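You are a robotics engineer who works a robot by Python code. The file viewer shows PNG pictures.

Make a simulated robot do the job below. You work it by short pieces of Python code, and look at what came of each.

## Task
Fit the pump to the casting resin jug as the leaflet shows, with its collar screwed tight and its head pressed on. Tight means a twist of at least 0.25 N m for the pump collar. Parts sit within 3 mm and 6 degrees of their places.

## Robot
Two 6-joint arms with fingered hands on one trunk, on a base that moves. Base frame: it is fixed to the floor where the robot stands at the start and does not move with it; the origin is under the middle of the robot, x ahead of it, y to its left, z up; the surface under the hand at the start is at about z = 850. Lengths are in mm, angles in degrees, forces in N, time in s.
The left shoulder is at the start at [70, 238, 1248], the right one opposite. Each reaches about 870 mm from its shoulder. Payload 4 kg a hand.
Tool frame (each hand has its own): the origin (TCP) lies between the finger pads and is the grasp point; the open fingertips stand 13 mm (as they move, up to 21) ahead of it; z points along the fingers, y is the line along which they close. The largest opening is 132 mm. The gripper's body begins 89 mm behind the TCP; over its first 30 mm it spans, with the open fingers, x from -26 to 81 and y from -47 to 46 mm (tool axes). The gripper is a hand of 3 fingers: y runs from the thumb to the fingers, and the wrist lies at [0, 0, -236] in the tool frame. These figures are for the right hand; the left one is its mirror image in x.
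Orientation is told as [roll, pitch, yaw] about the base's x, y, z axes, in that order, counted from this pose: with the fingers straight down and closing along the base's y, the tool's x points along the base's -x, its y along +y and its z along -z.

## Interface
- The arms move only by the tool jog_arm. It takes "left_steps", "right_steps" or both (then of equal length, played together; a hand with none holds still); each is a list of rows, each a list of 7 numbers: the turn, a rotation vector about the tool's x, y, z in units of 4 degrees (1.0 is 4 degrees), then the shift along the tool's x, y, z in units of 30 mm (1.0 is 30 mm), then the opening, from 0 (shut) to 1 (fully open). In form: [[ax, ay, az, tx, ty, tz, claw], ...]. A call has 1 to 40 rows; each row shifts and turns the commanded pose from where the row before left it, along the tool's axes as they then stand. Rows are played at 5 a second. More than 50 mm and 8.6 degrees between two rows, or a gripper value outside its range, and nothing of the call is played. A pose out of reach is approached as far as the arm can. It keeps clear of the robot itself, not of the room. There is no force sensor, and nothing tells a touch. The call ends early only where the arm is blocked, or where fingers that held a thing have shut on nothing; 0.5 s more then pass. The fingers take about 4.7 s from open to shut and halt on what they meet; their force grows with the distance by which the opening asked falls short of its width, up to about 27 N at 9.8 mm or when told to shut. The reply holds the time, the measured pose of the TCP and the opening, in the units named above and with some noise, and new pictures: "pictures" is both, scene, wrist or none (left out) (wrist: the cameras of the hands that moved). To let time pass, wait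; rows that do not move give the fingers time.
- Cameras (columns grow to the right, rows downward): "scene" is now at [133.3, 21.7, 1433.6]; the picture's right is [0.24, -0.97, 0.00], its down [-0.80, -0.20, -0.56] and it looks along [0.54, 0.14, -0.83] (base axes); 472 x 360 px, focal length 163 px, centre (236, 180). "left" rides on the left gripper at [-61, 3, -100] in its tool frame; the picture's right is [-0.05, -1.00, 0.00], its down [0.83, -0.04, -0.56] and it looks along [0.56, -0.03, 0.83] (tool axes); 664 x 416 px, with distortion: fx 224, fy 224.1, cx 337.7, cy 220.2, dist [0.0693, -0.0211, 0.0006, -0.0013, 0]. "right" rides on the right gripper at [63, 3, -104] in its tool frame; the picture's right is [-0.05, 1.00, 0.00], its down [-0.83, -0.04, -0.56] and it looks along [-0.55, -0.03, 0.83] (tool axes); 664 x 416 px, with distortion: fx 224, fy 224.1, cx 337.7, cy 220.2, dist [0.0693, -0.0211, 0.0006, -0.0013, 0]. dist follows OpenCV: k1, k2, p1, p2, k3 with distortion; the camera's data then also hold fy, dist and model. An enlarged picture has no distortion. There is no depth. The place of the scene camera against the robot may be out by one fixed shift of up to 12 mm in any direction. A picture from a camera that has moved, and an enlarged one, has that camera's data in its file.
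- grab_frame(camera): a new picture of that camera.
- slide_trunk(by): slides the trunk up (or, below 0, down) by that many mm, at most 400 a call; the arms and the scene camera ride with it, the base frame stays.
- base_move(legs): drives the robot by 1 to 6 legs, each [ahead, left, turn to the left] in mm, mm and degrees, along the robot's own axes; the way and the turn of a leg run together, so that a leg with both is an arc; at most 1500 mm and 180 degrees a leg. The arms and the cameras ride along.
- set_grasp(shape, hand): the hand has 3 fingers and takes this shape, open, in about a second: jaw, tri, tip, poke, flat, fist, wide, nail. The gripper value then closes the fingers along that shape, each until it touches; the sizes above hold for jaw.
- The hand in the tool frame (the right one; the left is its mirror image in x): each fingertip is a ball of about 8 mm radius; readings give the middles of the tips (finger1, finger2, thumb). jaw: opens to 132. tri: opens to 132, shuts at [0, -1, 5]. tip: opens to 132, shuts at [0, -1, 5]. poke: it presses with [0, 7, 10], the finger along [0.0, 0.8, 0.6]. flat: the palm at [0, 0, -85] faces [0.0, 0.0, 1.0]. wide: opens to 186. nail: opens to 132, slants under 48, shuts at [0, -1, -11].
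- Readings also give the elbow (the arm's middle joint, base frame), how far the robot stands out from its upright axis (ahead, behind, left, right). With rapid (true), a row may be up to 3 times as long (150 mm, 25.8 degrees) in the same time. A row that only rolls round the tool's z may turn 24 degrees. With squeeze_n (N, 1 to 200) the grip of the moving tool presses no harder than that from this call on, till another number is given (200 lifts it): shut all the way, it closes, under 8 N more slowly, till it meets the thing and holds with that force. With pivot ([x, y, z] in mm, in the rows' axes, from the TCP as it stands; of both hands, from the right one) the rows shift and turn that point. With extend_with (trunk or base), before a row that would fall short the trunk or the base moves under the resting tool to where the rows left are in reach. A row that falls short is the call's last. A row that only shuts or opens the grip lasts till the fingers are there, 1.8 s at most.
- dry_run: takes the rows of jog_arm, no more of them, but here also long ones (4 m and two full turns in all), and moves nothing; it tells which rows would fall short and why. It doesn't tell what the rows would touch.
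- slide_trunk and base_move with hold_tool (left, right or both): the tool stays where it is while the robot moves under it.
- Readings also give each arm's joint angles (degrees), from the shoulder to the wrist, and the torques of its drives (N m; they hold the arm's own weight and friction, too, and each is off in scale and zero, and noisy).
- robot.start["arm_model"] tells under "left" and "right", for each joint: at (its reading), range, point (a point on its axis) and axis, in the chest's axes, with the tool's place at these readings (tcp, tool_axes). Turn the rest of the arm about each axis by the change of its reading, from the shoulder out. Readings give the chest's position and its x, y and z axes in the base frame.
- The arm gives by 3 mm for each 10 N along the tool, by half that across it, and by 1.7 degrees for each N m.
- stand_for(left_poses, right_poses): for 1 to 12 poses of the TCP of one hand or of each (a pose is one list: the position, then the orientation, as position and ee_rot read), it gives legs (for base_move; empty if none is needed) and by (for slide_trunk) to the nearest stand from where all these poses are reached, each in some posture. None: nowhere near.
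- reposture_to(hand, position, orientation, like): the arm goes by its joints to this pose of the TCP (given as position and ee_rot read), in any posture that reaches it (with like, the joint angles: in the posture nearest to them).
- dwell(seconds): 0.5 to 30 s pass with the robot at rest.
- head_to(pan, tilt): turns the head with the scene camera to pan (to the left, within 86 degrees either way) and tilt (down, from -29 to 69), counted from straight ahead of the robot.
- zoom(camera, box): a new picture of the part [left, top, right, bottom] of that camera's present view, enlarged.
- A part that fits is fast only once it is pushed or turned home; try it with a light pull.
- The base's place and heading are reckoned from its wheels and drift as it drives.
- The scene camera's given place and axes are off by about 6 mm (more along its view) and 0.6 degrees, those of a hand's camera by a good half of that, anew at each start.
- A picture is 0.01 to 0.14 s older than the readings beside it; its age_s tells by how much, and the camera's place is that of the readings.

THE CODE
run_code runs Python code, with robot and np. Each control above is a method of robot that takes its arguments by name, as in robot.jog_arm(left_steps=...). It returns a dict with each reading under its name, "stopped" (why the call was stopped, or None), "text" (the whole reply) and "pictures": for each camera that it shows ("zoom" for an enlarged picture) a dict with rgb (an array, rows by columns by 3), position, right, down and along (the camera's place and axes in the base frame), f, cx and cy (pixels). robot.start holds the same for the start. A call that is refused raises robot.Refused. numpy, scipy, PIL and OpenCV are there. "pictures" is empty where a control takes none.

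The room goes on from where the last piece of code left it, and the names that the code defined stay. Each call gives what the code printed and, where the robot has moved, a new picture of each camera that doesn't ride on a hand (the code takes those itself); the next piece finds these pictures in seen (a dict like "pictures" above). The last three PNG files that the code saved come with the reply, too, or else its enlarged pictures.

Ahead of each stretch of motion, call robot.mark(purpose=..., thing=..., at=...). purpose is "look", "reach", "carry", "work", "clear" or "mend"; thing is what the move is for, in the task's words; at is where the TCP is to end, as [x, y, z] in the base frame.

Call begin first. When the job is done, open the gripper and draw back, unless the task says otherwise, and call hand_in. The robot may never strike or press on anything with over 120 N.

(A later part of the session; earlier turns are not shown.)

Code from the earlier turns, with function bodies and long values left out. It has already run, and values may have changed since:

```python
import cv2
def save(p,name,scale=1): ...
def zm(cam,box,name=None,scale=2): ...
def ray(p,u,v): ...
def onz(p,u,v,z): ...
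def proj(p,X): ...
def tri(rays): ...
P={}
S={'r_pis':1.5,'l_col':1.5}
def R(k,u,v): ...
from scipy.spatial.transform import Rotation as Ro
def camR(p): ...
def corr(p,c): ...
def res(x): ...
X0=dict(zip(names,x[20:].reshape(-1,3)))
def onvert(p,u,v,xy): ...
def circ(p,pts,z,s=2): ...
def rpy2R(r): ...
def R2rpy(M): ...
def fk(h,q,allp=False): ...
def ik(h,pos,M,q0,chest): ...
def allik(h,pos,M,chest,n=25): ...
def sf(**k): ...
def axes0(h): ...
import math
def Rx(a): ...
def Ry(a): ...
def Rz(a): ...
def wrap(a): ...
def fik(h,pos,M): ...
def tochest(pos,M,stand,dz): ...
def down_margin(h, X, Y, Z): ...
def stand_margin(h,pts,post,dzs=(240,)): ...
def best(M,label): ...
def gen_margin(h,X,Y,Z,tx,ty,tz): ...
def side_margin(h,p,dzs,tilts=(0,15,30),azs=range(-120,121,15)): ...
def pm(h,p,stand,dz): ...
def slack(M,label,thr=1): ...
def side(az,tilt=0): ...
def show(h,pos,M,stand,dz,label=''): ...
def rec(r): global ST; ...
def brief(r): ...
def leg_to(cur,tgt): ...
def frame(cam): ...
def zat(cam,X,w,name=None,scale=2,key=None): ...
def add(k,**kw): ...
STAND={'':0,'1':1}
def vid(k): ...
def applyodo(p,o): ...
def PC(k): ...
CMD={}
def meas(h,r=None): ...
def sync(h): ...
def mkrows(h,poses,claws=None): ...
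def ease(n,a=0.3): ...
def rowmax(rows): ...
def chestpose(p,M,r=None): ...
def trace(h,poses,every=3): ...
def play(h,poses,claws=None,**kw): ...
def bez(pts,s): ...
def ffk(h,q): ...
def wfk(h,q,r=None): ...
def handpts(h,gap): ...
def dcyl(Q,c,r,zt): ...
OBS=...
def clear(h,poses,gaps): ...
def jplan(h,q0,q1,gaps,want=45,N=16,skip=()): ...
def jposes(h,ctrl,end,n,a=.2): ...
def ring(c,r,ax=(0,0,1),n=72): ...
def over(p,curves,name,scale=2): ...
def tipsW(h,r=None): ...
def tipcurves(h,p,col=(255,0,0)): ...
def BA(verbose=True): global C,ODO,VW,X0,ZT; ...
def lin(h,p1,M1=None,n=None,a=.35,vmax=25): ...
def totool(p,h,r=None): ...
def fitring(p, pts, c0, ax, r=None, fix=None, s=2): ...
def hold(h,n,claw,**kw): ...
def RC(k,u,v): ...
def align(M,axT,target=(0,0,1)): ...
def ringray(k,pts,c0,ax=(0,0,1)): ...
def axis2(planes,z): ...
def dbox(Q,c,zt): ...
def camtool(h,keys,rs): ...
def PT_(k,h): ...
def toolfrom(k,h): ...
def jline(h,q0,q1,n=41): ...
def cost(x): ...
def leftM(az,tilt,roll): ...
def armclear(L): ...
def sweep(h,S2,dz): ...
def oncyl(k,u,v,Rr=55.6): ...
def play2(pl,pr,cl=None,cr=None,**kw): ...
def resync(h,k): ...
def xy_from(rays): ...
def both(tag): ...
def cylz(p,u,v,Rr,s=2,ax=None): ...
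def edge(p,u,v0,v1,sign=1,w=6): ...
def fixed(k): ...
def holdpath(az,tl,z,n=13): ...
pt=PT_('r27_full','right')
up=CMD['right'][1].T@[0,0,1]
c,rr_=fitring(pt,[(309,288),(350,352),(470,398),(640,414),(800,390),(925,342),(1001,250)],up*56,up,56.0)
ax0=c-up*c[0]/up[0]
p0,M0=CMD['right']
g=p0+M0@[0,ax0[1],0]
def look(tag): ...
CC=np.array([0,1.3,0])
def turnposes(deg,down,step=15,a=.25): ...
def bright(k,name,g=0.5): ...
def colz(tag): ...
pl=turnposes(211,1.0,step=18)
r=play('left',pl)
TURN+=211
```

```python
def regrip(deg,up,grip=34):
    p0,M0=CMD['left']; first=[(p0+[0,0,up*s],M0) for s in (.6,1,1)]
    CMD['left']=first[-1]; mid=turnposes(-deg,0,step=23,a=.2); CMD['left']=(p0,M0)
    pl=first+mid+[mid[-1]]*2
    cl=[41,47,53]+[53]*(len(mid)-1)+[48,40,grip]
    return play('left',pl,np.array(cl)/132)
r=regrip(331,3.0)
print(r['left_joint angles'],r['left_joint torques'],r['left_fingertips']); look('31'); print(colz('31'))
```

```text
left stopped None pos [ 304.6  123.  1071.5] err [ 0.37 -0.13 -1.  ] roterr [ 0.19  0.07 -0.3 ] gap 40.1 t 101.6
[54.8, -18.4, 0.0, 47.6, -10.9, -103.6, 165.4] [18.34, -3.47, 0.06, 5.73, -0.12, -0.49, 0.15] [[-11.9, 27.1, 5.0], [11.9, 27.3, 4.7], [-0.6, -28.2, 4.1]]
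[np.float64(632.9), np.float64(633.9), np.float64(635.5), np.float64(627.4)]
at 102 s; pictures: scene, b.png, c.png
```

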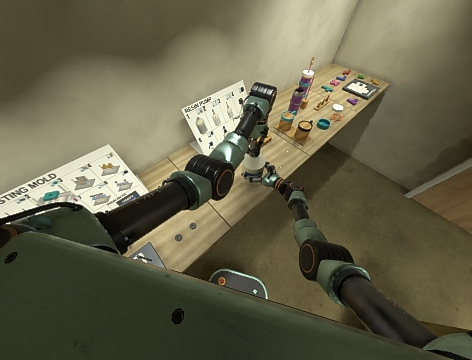

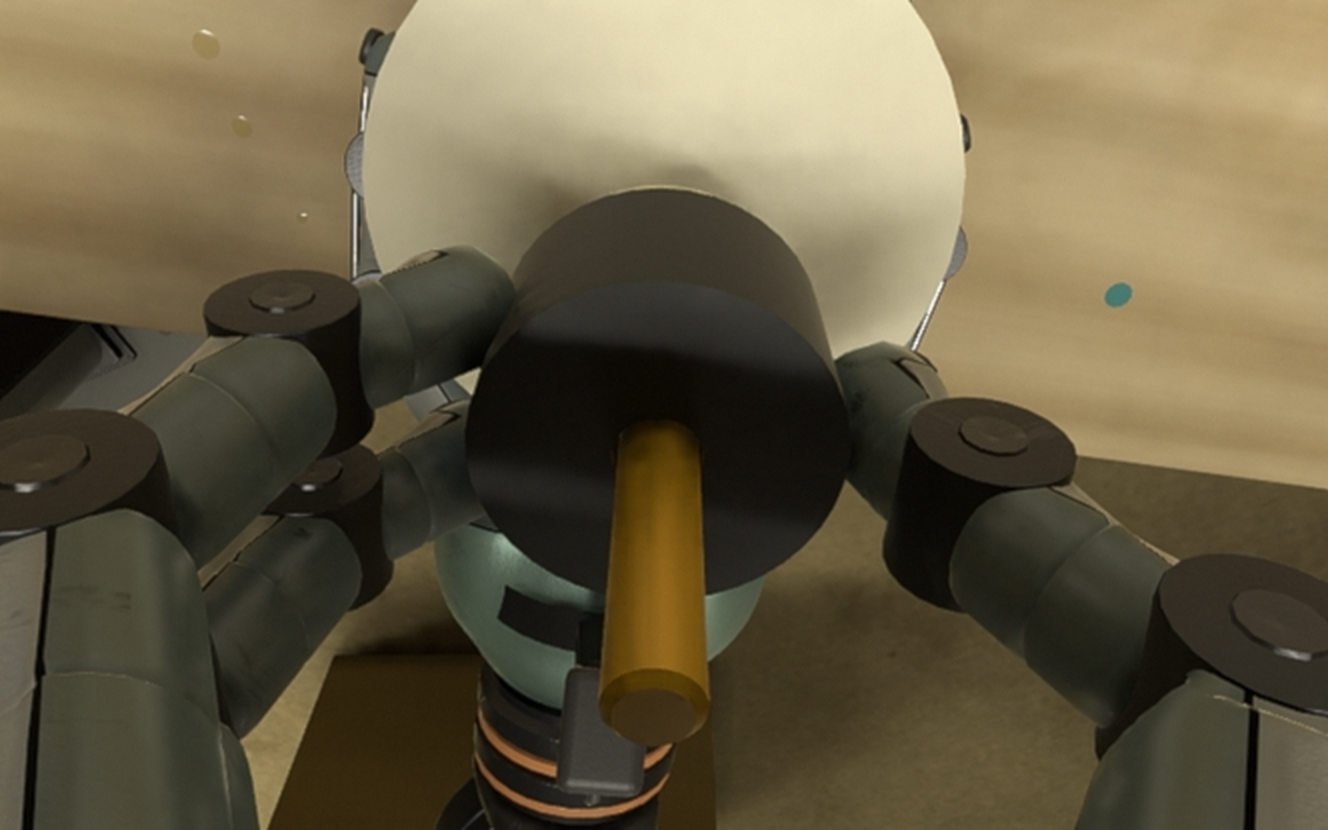

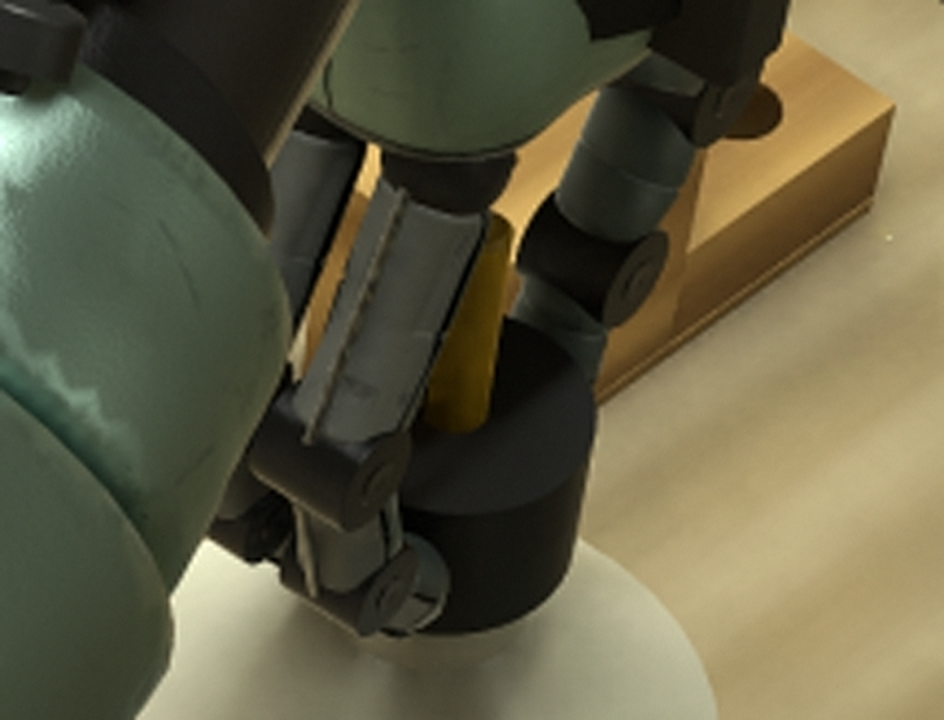

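```python
pl=turnposes(331,3.8,step=18,a=.2)
r=play('left',pl,squeeze_n=14); TURN+=331
print(r['left_joint angles'],r['left_joint torques'],r['left_fingertips'],r['right_joint torques']); look('32'); print(colz('32')); save(P['r32_full'],'a.png',2)
```

```text
left stopped None pos [ 305.1  124.8 1067.8] err [ 0.34  1.28 -0.9 ] roterr [-0.16  0.13 -0.  ] gap 39.6 t 106.6
[54.6, -18.3, 0.0, 47.4, -10.7, -103.1, -165.5] [17.53, -3.1, 0.25, 5.49, -0.33, -0.55, 0.08] [[-11.5, 27.6, 5.3], [11.9, 27.3, 4.7], [-0.6, -28.2, 4.1]] [13.89, 0.19, -0.35, 5.04, 0.39, 0.42, 0.2]
[np.float64(638.7), np.float64(647.6), np.float64(650.1), np.float64(658.3)]
at 107 s; pictures: scene, b.png, c.png, a.png
```

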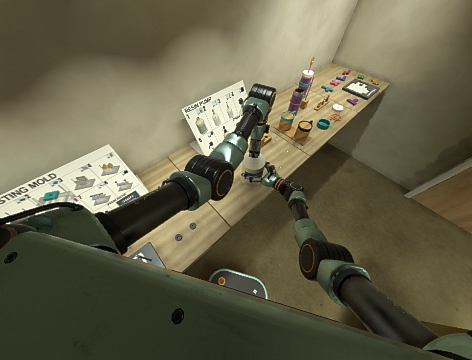

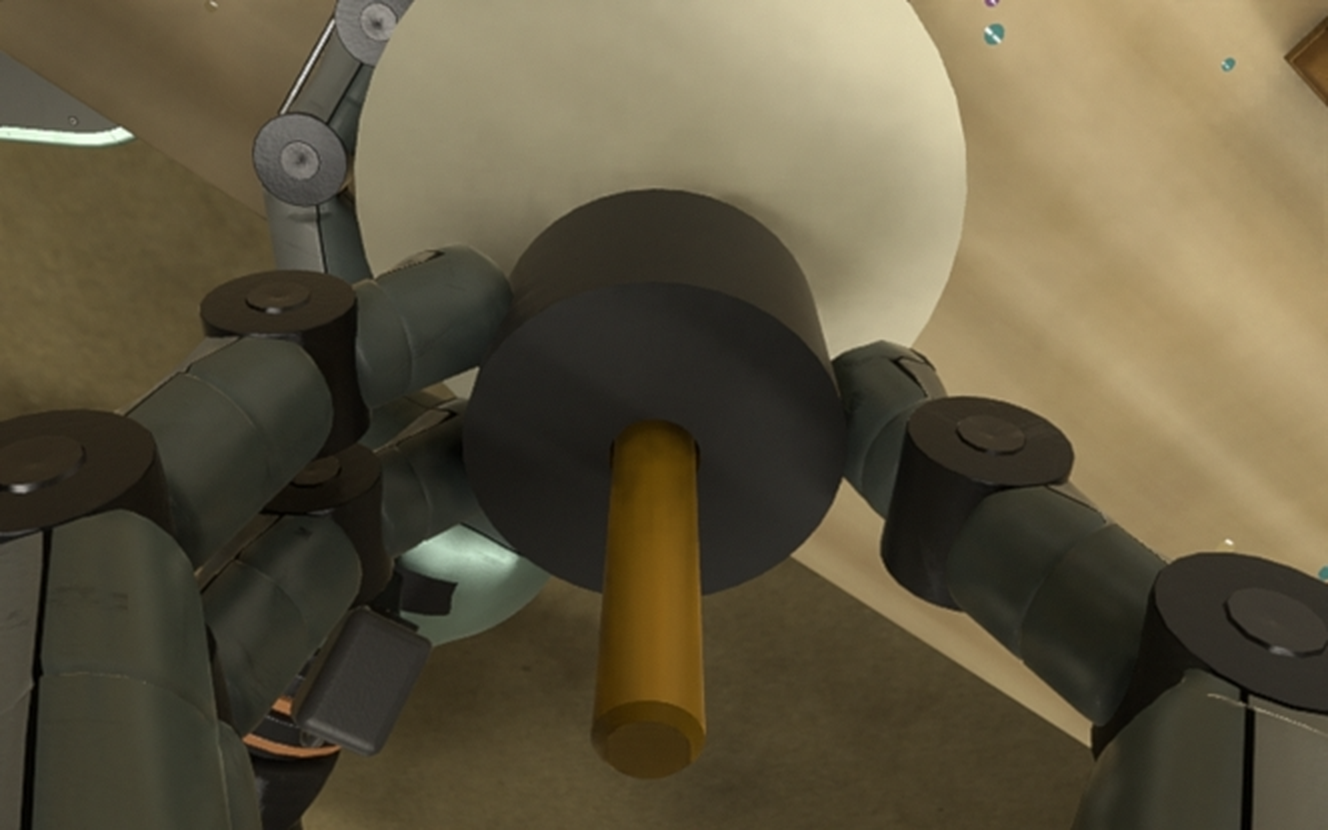

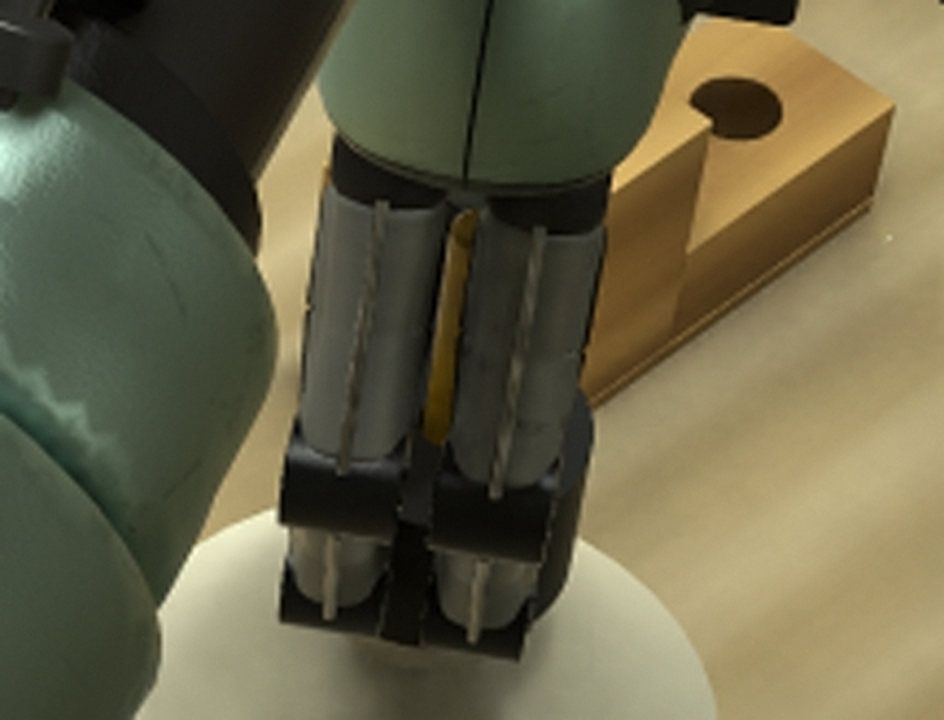

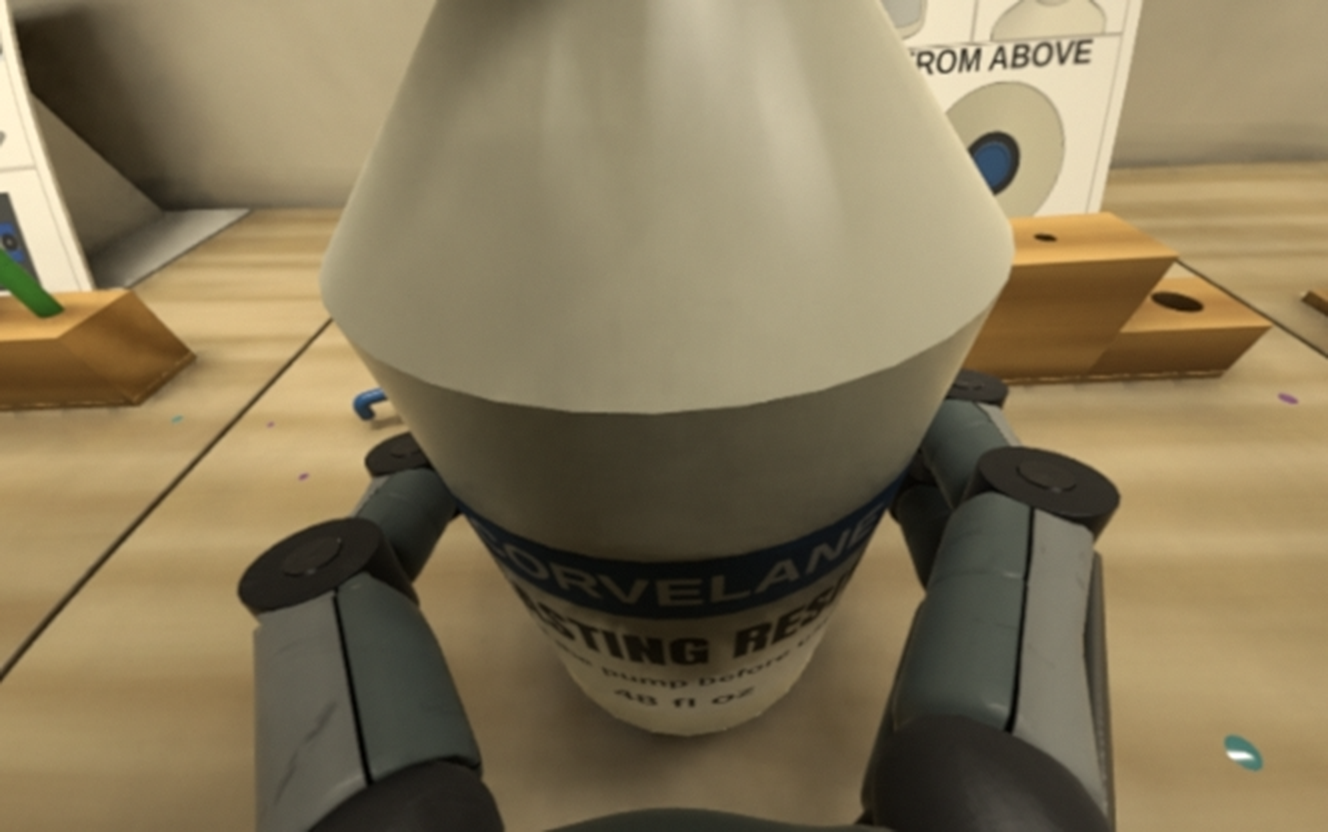

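```python
r=regrip(331,0.0)
print(r['left_joint angles'],r['left_joint torques']); look('33'); print(colz('33'))
done=0
for deg in (110,75,75,70):
    r=play('left',turnposes(deg,deg/360*3.9,step=18,a=.2)); TURN+=deg; done+=deg
    print(done,r['left_joint angles'],r['left_joint torques'],r['left_fingertips'])
    if r['left_joint torques'][6]<-0.08 or r['stopped']: break
look('34'); print(colz('34')); save(P['r34_full'],'a.png',2)
```

```text
left stopped None pos [ 304.7  124.4 1067.4] err [ 0.47  1.27 -1.3 ] roterr [ 0.09  0.04 -0.3 ] gap 41.3 t 112.6
[54.8, -18.4, 0.0, 46.9, -10.8, -102.9, 165.5] [18.32, -3.33, 0.43, 6.26, -0.05, -0.14, 0.16]
[np.float64(650.0), np.float64(617.3), np.float64(649.3), np.float64(640.8)]
left stopped None pos [ 302.3  122.6 1066.7] err [-0.15 -1.69 -0.81] roterr [-0.4  -0.11 -0.3 ] gap 40.2 t 114.9
110 [53.5, -18.6, 0.0, 49.0, -11.2, -103.2, 55.2] [17.14, -2.86, 0.49, 5.73, -0.32, -0.76, 0.04] [[-12.5, 27.4, 5.3], [12.1, 27.6, 5.5], [-0.2, -29.5, 3.7]]
left stopped None pos [ 301.1  125.4 1066. ] err [-2.27 -0.18 -0.7 ] roterr [-0.48 -0.15 -0.  ] gap 39.6 t 116.4
185 [53.0, -18.6, 0.0, 49.8, -11.2, -103.4, -19.8] [17.71, -1.71, 0.28, 5.28, -0.87, -0.35, 0.13] [[-12.3, 28.0, 4.9], [12.6, 28.1, 5.0], [0.5, -27.3, 4.4]]
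left stopped None pos [ 304.4  125.8 1064.1] err [-0.45  0.78 -1.78] roterr [-0.14  0.03  0.1 ] gap 40.3 t 118.0
260 [53.8, -18.3, 0.0, 48.3, -10.9, -103.0, -94.5] [18.24, -2.57, 0.43, 5.89, -0.55, -0.2, -0.17] [[-12.3, 28.0, 4.9], [12.6, 28.1, 5.0], [0.5, -27.3, 4.4]]
[np.float64(658.9), np.float64(658.7), np.float64(658.9), np.float64(649.9)]
at 118 s; pictures: scene, b.png, c.png, a.png
```

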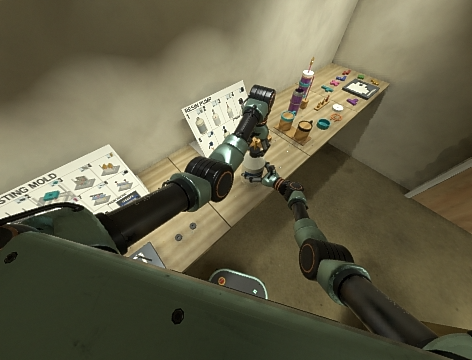

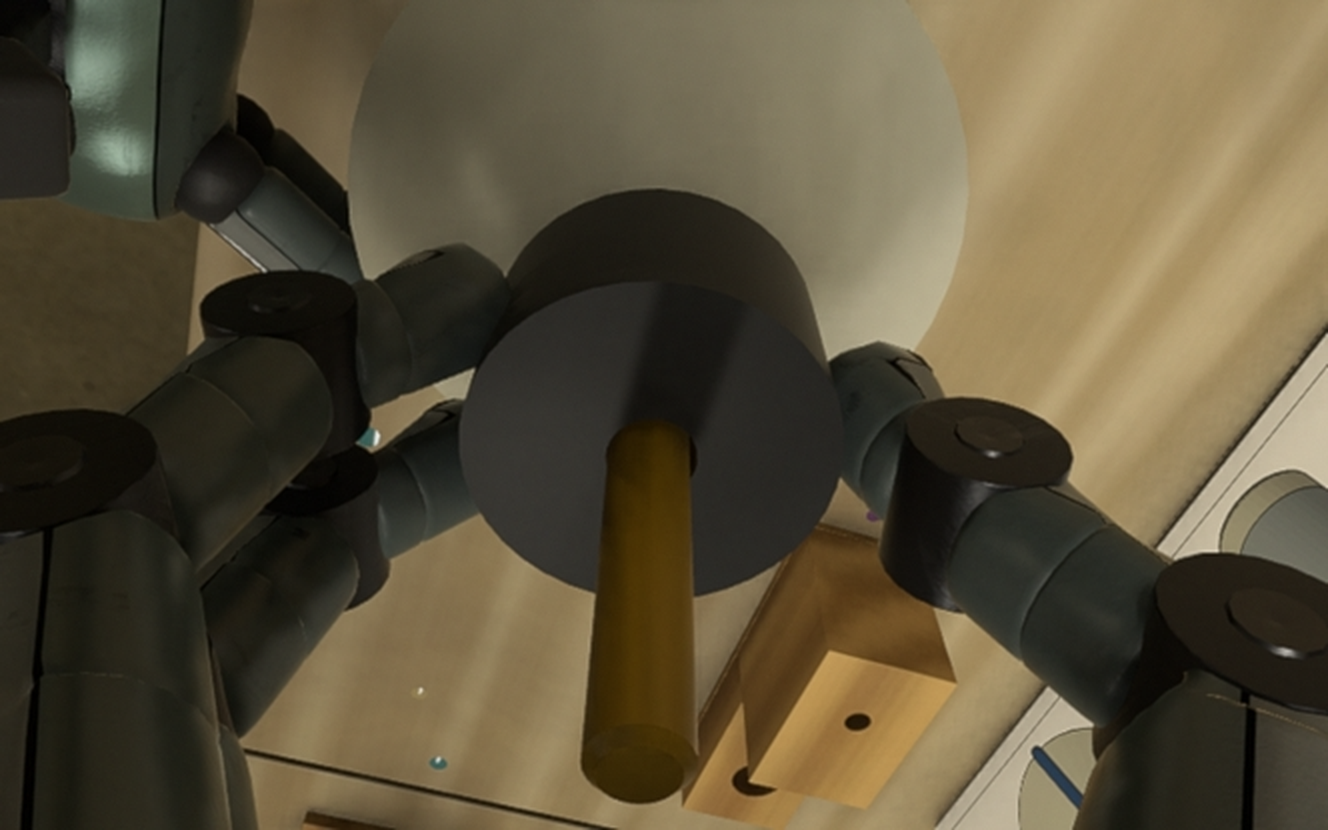

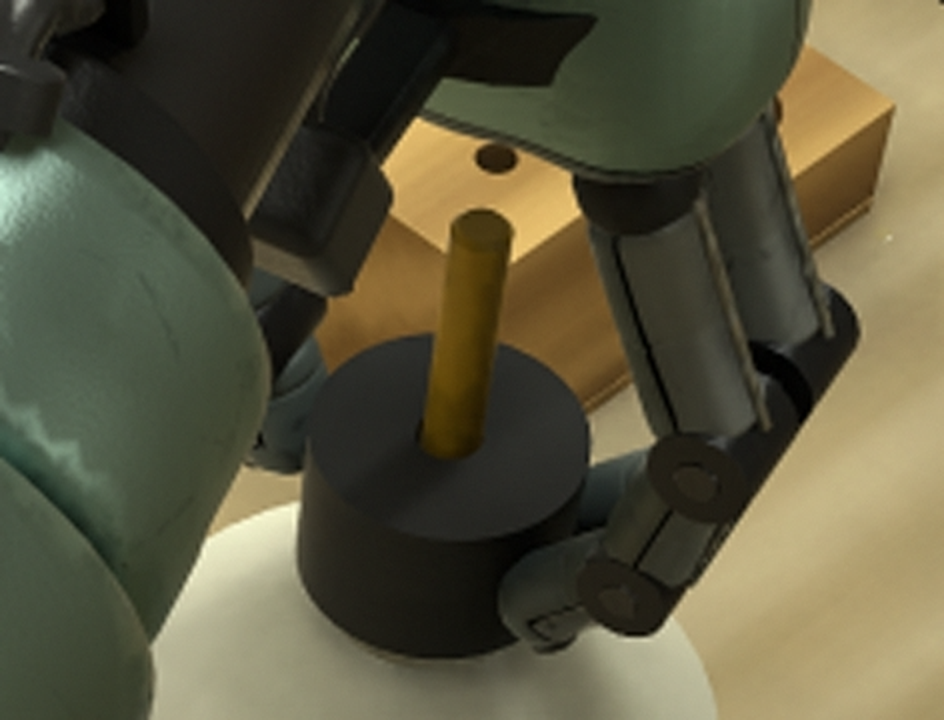

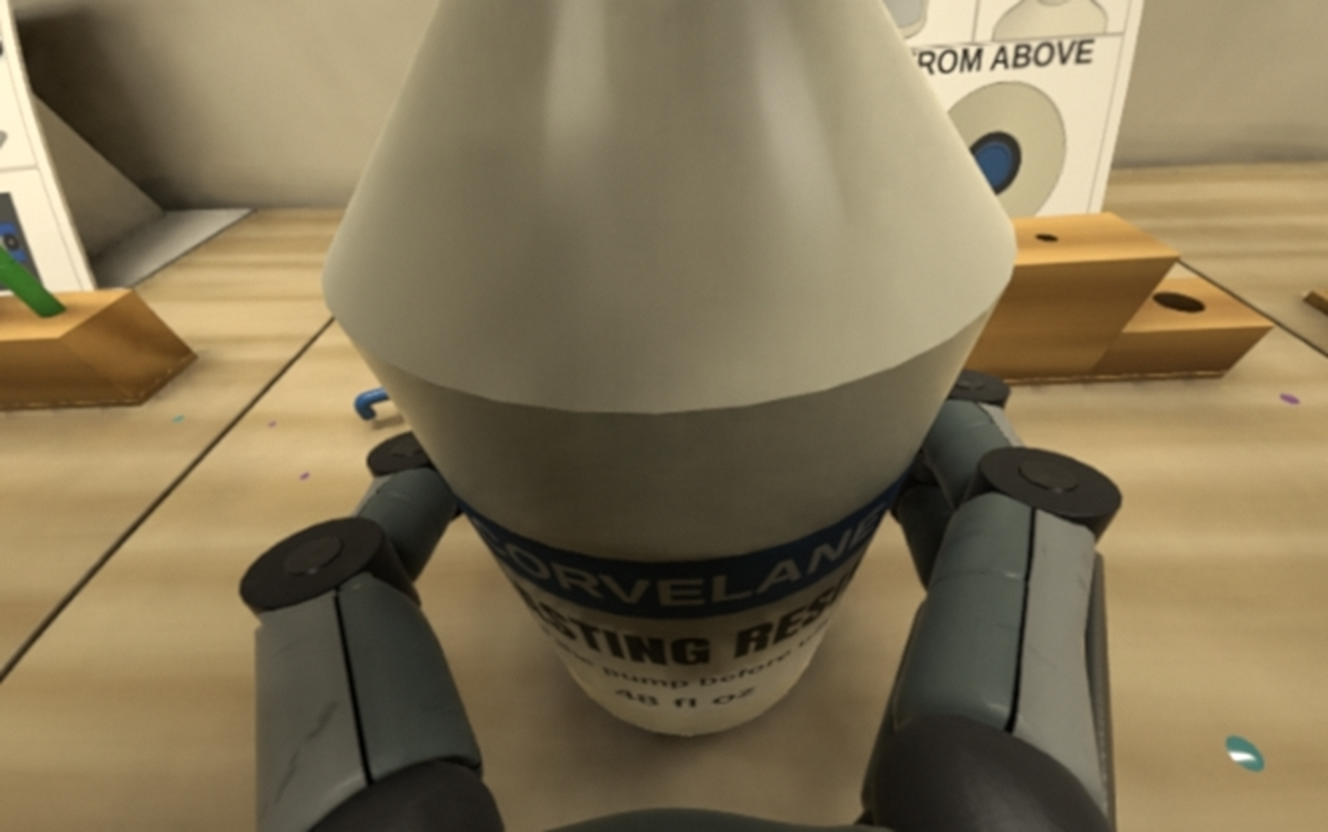

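```python
for i in range(4):
    pl=turnposes(14,0.1,step=10)
    r=play('left',pl,[28/132]*len(pl),squeeze_n=200); TURN+=14
    print(r['left_joint angles'],r['left_joint torques'],r['left_fingertips'],r['right_joint torques'])
    if r['left_joint torques'][6]<-0.33 or r['stopped']: break
look('35'); print(colz('35')); save(P['r35_full'],'a.png',2)
```

```text
left stopped None pos [ 304.1  125.2 1064.5] err [-0.88  0.46 -1.28] roterr [-0.19 -0.06  0.8 ] gap 39.6 t 118.8
[54.0, -18.3, 0.0, 47.9, -10.9, -102.7, -107.6] [17.59, -2.04, 0.46, 5.14, -0.6, -1.02, -0.54] [[-12.1, 27.0, 5.3], [12.1, 26.4, 5.1], [-0.2, -26.6, 3.2]] [14.85, 0.97, -0.61, 4.66, 0.3, 0.86, 0.1]
[np.float64(651.6), np.float64(660.1), np.float64(660.2), np.float64(663.7)]
at 119 s; pictures: scene, b.png, c.png, a.png
```

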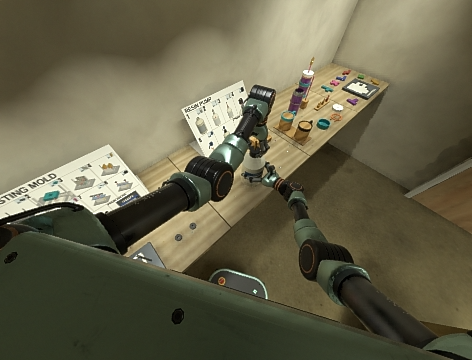

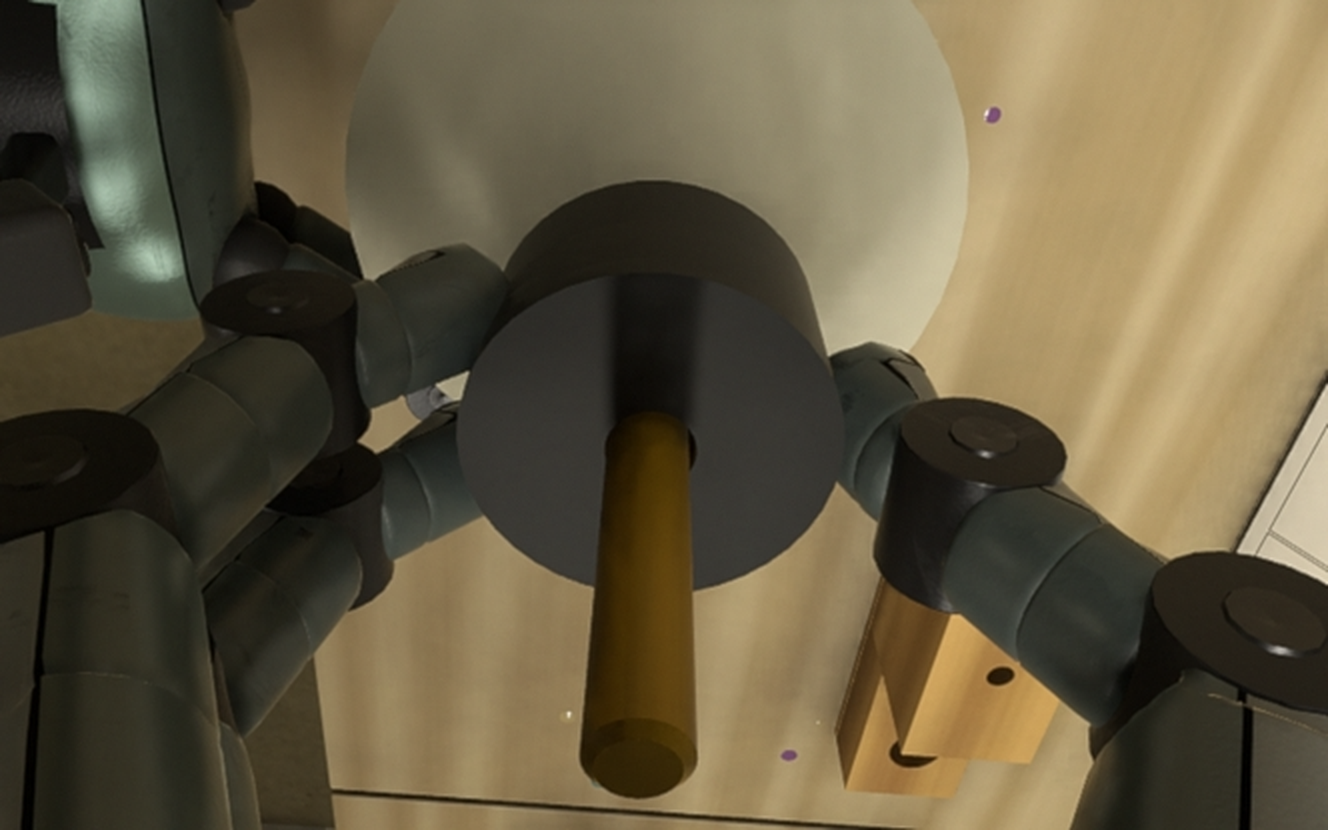

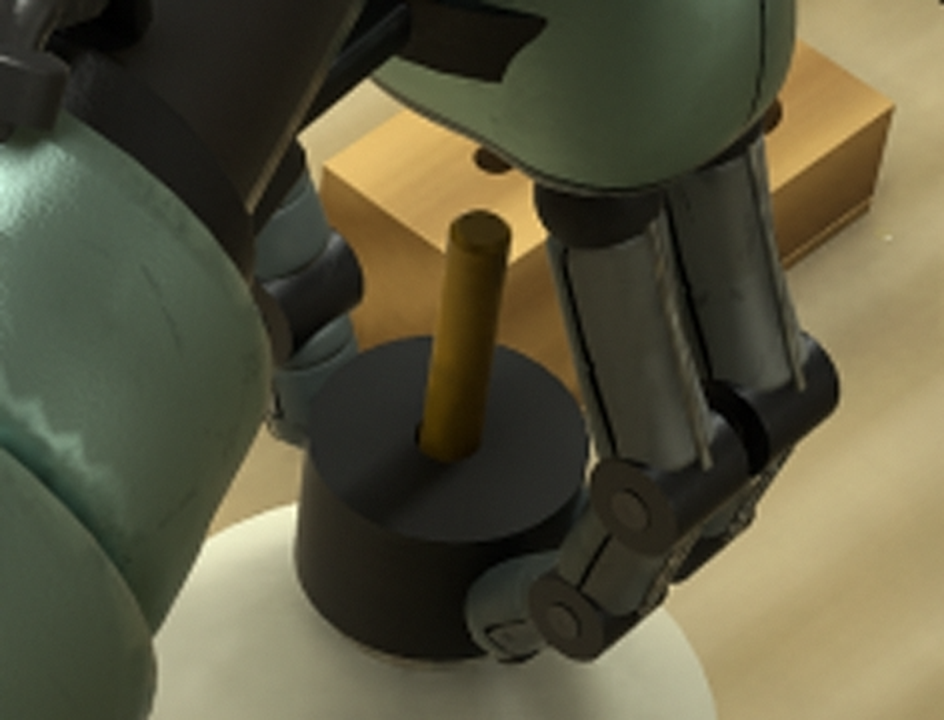

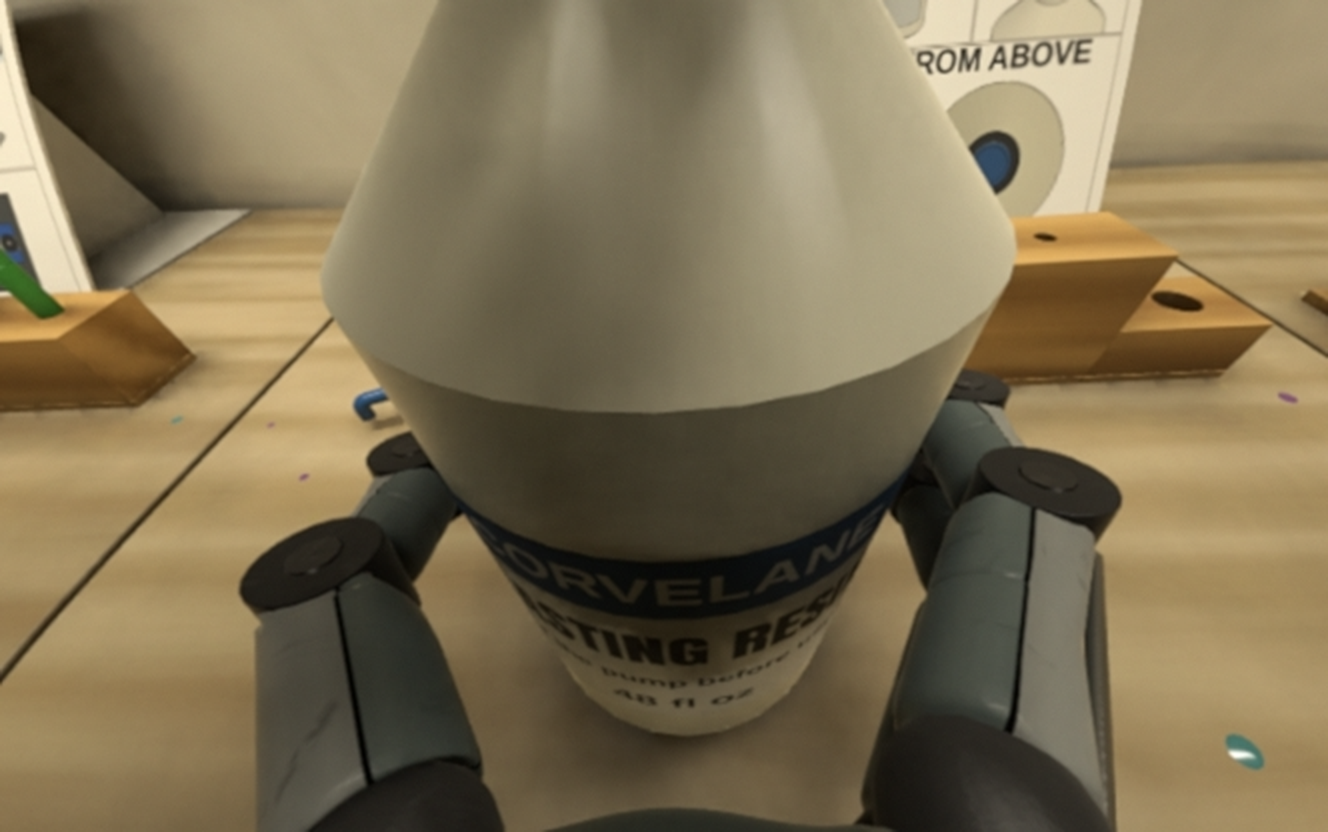

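```python
p=PC('r2_pump'); A0=X0['leaf']; ev=X0['leaftl']-A0; ev/=np.linalg.norm(ev); eu=np.array([math.sin(math.radians(15.9)),-math.cos(math.radians(15.9)),0])
print(ev@eu)
br,e=tri([RC('s22_jug',500,120),RC('r13_pis',880,556),RC('r1_pump',742,735)]); print(br,e); eu=br-A0; eu/=np.linalg.norm(eu); print(ev@eu)
def rect(k,u0,u1,v0,v1,sc=10):
    p=PC(k); U,V=np.meshgrid(np.arange(u0,u1,1/sc),np.arange(v1,v0,-1/sc)); X=A0+U.reshape(-1,1)*eu+V.reshape(-1,1)*ev
    uv=(proj(p,X)-.5).astype(np.float32); return cv2.remap(p['rgb'],uv[:,0].reshape(U.shape),uv[:,1].reshape(U.shape),cv2.INTER_CUBIC)
save(rect('r2_pump',140,240,10,135,8),'a.png')
save(rect('r23_col',310,420,130,230,8),'b.png')
save(rect('r6_pump',0,100,0,110,8),'c.png')
```

```text
-0.009624824129578343
[ 639.67 -108.46  853.4 ] [0.29485515100158244, 0.26408737961114465, 0.155372864259428]
-0.00271972964140411
at 119 s; pictures: a.png, b.png, c.png
```

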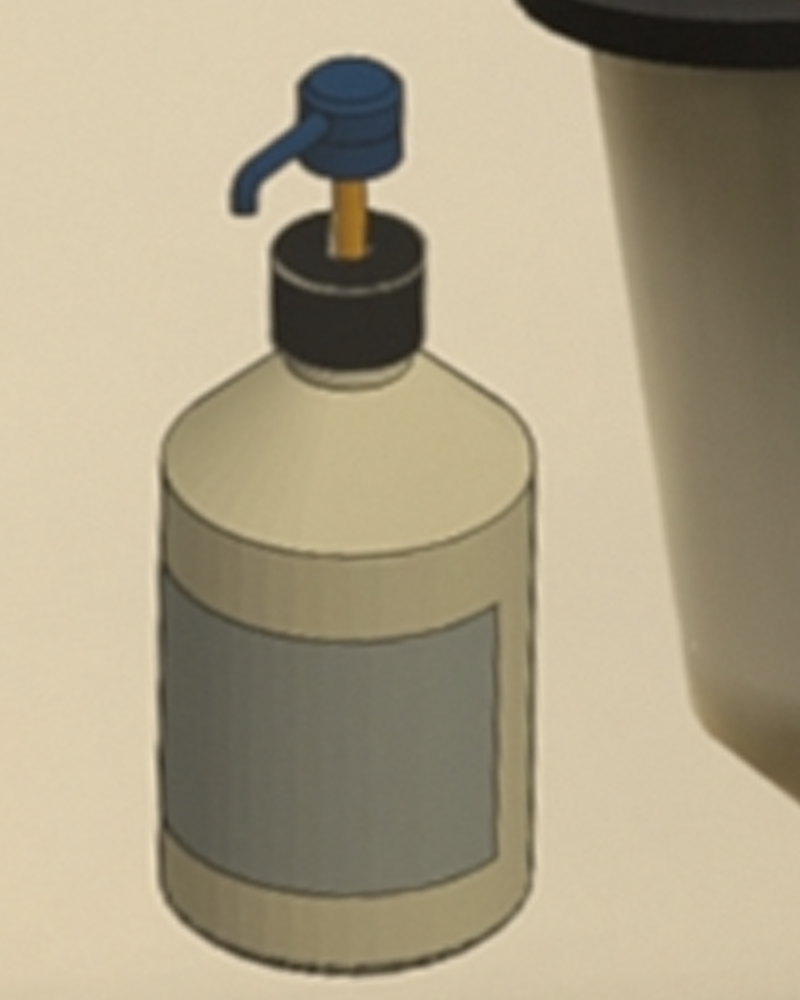

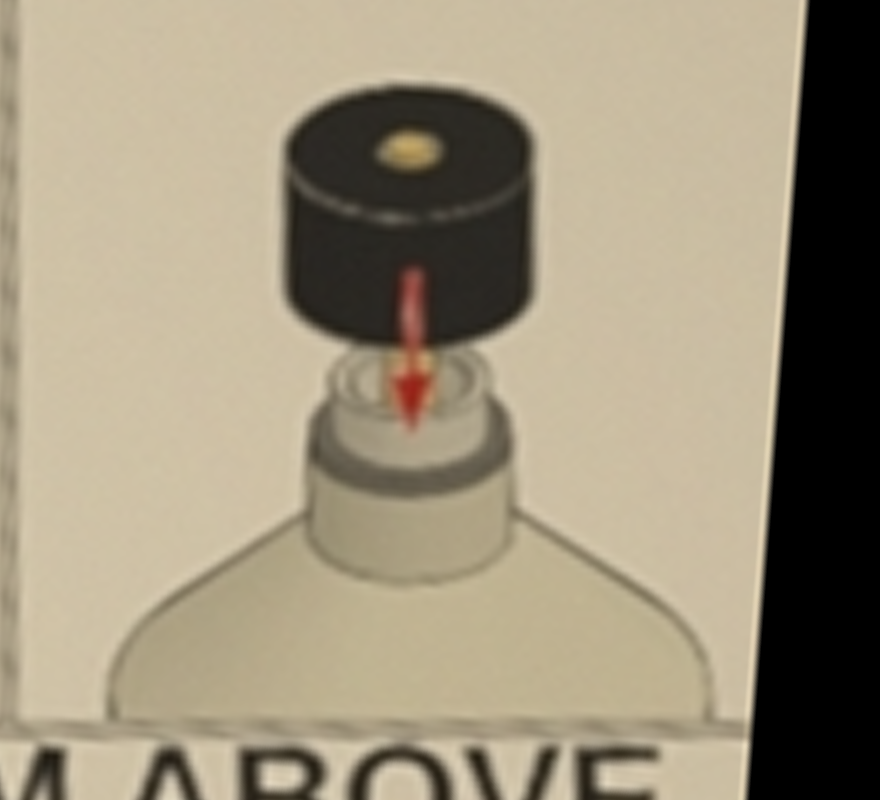

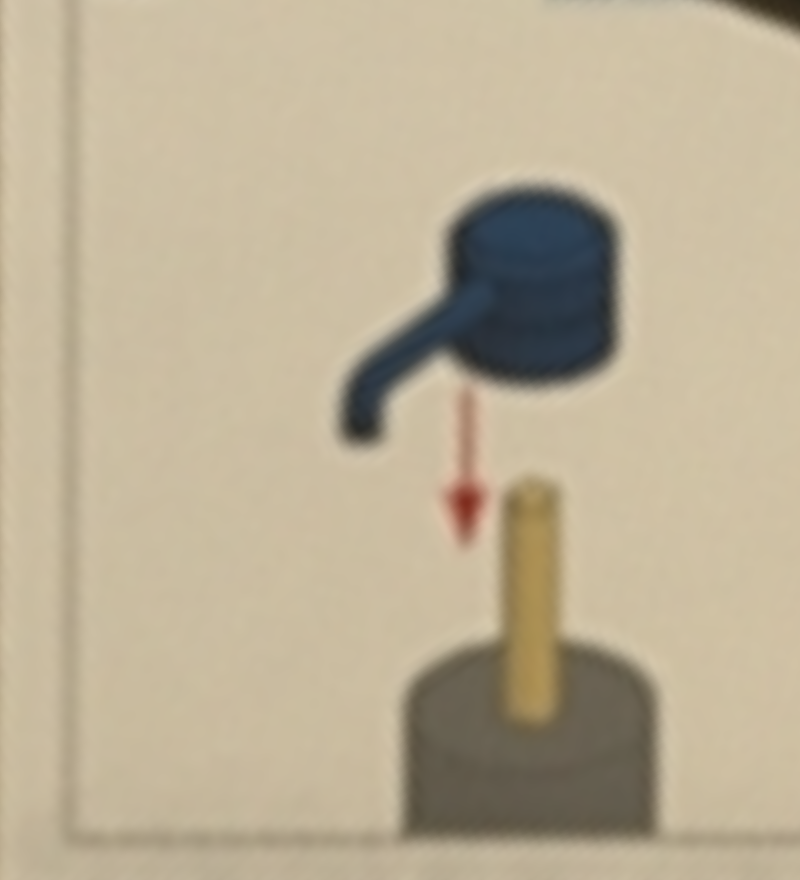

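```python
HD=X0['head']; spt,e=tri([RC('s_col',250,640),RC('l_col',468,575),RC('s22_head',428,515)]); AZS=math.degrees(math.atan2(*(spt-HD)[[1,0]])); print(spt,e,AZS)
N=np.array([303.5,124.5,1054]); OBS['jug']=lambda Q:np.minimum.reduce([dcyl(Q,N,56,1000),dcyl(Q,N,38,1020),dcyl(Q,N,23.3,1073),dcyl(Q,N,5,1120)])
p0,M0=CMD['left']; print(R2rpy(M0)); M1=rpy2R([0,0,AZS]); preH=np.r_[HD[:2],HD[2]+24]-M1@[0,1.5,0]; rv=Ro.from_matrix(M1@M0.T).as_rotvec()
n=20
pl=[(p0+[0,0,-1],M0)]*4+[(bez([p0,p0+[-5,15,45],p0+[-15,110,50],preH+[0,0,110],preH],s),Ro.from_rotvec(rv*s).as_matrix()@M0) for s in ease(n)]
cl=np.r_[[40,46,52,58],np.interp(np.arange(n),[0,1,9,16],[62,64,64,44])]/132
p0,M0=CMD['right']; MR=side(17,0); eR=np.r_[N[:2],1060]-110*MR[:,2]; rv=Ro.from_matrix(MR@M0.T).as_rotvec()
pr=[(p0,M0)]*4+[(bez([p0,p0-90*side(17,8)[:,2],eR+[0,0,-60],eR],s),Ro.from_rotvec(rv*s).as_matrix()@M0) for s in ease(n)]
cr=np.r_[[110,118,126,132],[132]*n]/132
print([clear('left',[x],g*132)['jug'][0] for x,g in zip(pl,cl)]); print(clear('left',pl[6:],cl[6:]*132)); trace('left',pl,4); print(clear('right',pr[4:],132))
rl,rr=mkrows('left',pl,cl),mkrows('right',pr,cr); print(rowmax(rl),rowmax(rr)); print(robot.dry_run(left_steps=rl,right_steps=rr)['text'])
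```

```text
[354.03 319.92 866.84] [0.5164899878611987, 0.3733958673260324, 0.5621505805198104] 131.39667422476919
[  0.   0. 108.]
[-2, 0, 3, 6, 8, 9, 8, 6, 6, 8, 10, 13, 20, 33, 43, 41, 46, 53, 53, 58, 62, 63, 63, 63]
{'jug': (6, 2), 'mugs': (407, 0), 'leaflet': (105, 17), 'bench': (37, 17), 'block': (219, 0), 'leaflet2': (316, 17), 'moldparts': (93, 17), 'wall': (269, 17)}
0 [ 305.  125. 1065.] [  55.  -18.   46.  -10. -102. -108.] margin 5 step 2
4 [ 305.  125. 1067.] [  55.  -18.   47.  -11. -102. -108.] margin 5 step 0
8 [ 303.  143. 1086.] [  51.  -18.   56.  -12. -109. -107.] margin 5 step 4
12 [ 316.  203. 1082.] [  43.  -14.   72.  -11. -115. -106.] margin -0 step 3
16 [ 359.  259. 1013.] [  37.   -5.   71.   -4. -108. -103.] margin 7 step 3
20 [389. 280. 920.] [ 37.  -0.  55.  -0. -91. -99.] margin 23 step 4
23 [390. 281. 897.] [ 38.   0.  49.   0. -87. -98.] margin 23 step 1
min margin -0.49388064207927584
{'jug': (8, 0), 'mugs': (322, 0), 'leaflet': (263, 0), 'bench': (76, 0), 'block': (133, 0), 'leaflet2': (456, 0), 'moldparts': (208, 0), 'wall': (437, 0)}
(np.float64(1.6711910160549486), np.float64(29.968839327618337)) (np.float64(0.9285714285714309), np.float64(13.618588461348066))
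every row is in reach
left fingertips at the last pose, as now bent (base frame): [[362.0, 273.0, 890.0], [378.0, 255.0, 891.0], [411.0, 299.0, 892.0]]
right fingertips at the last pose, as now bent (base frame): [[222.0, 35.0, 1071.0], [222.0, 35.0, 1047.0], [186.0, 151.0, 1059.0]]
at 119 s; pictures: scene
```

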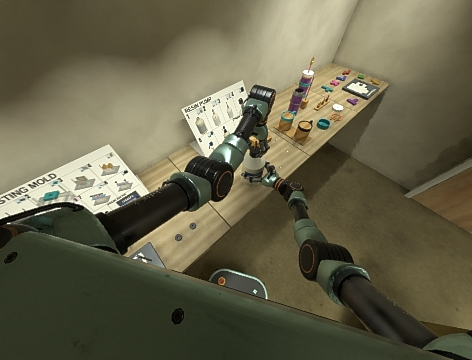

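```python
p0,M0=CMD['left']; rv=Ro.from_matrix(M1@M0.T).as_rotvec()
pl=[(p0+[0,0,-1],M0)]*4+[(bez([p0,p0+[-5,12,45],p0+[-8,110,42],preH+[0,0,105],preH],s),Ro.from_rotvec(rv*s).as_matrix()@M0) for s in ease(n)]
cj=[clear('left',[x],g*132)['jug'][0] for x,g in zip(pl,cl)]; print(cj); assert min(cj[3:])>=5
robot.mark(purpose='clear',thing='pump collar',at=p0.tolist())
r=play2(pl[:4],pr[:4],cl[:4],cr[:4])
assert r['left_finger_gap']>52 and r['right_finger_gap']>124
robot.mark(purpose='reach',thing='pump head',at=[float(HD[0]),float(HD[1]),867.5])
r=play2(pl[4:],pr[4:],cl[4:],cr[4:]); print(r['left_fingertips'],r['left_joint torques'])
STAND['36']=2
P['l36_head']=zm('left',[178,80,498,280],'a.png',2); S['l36_head']=2
P['r36_col']=zm('right',[225,55,455,199],'b.png',2); S['r36_col']=2
zat('scene',HD,36,'c.png',2,'s36_head')
```

```text
[-2, 0, 3, 6, 8, 9, 8, 6, 5, 6, 7, 9, 19, 30, 40, 39, 46, 51, 53, 58, 62, 63, 63, 63]
left stopped None pos [ 304.3  125.1 1063.1] err [-0.68  0.36 -1.68] roterr [ 0.1   0.03 -0.  ] gap 58.3 q [53.9, -18.3, 0.0, 47.9, -11.1, -102.9, -108.5]
right stopped None pos [301.2 123.6 940.8] err [ 0.19 -1.25 -2.65] roterr [-0.16  0.06  0.02] gap 131.9 q [27.2, -10.2, 0.0, 38.9, 83.6, -47.5, -20.1]
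left stopped None pos [390.4 280.7 895.3] err [ 0.1  -0.35 -1.61] roterr [-0.08 -0.07 -0.1 ] gap 43.7 q [37.3, 0.0, 0.0, 50.2, 0.0, -87.1, -97.7]
right stopped None pos [ 198.6   92.4 1059.3] err [ 0.29  0.06 -0.7 ] roterr [-0.06  0.4  -0.3 ] gap 131.9 q [7.4, -1.0, 0.0, 80.9, 89.7, -57.5, -1.8]
[[-12.0, 29.8, 5.6], [11.8, 29.5, 5.8], [-0.2, -31.1, 3.7]] [16.44, -0.21, 0.59, 5.57, -0.06, 0.15, 0.12]
at 126 s; pictures: scene, a.png, b.png, c.png
```

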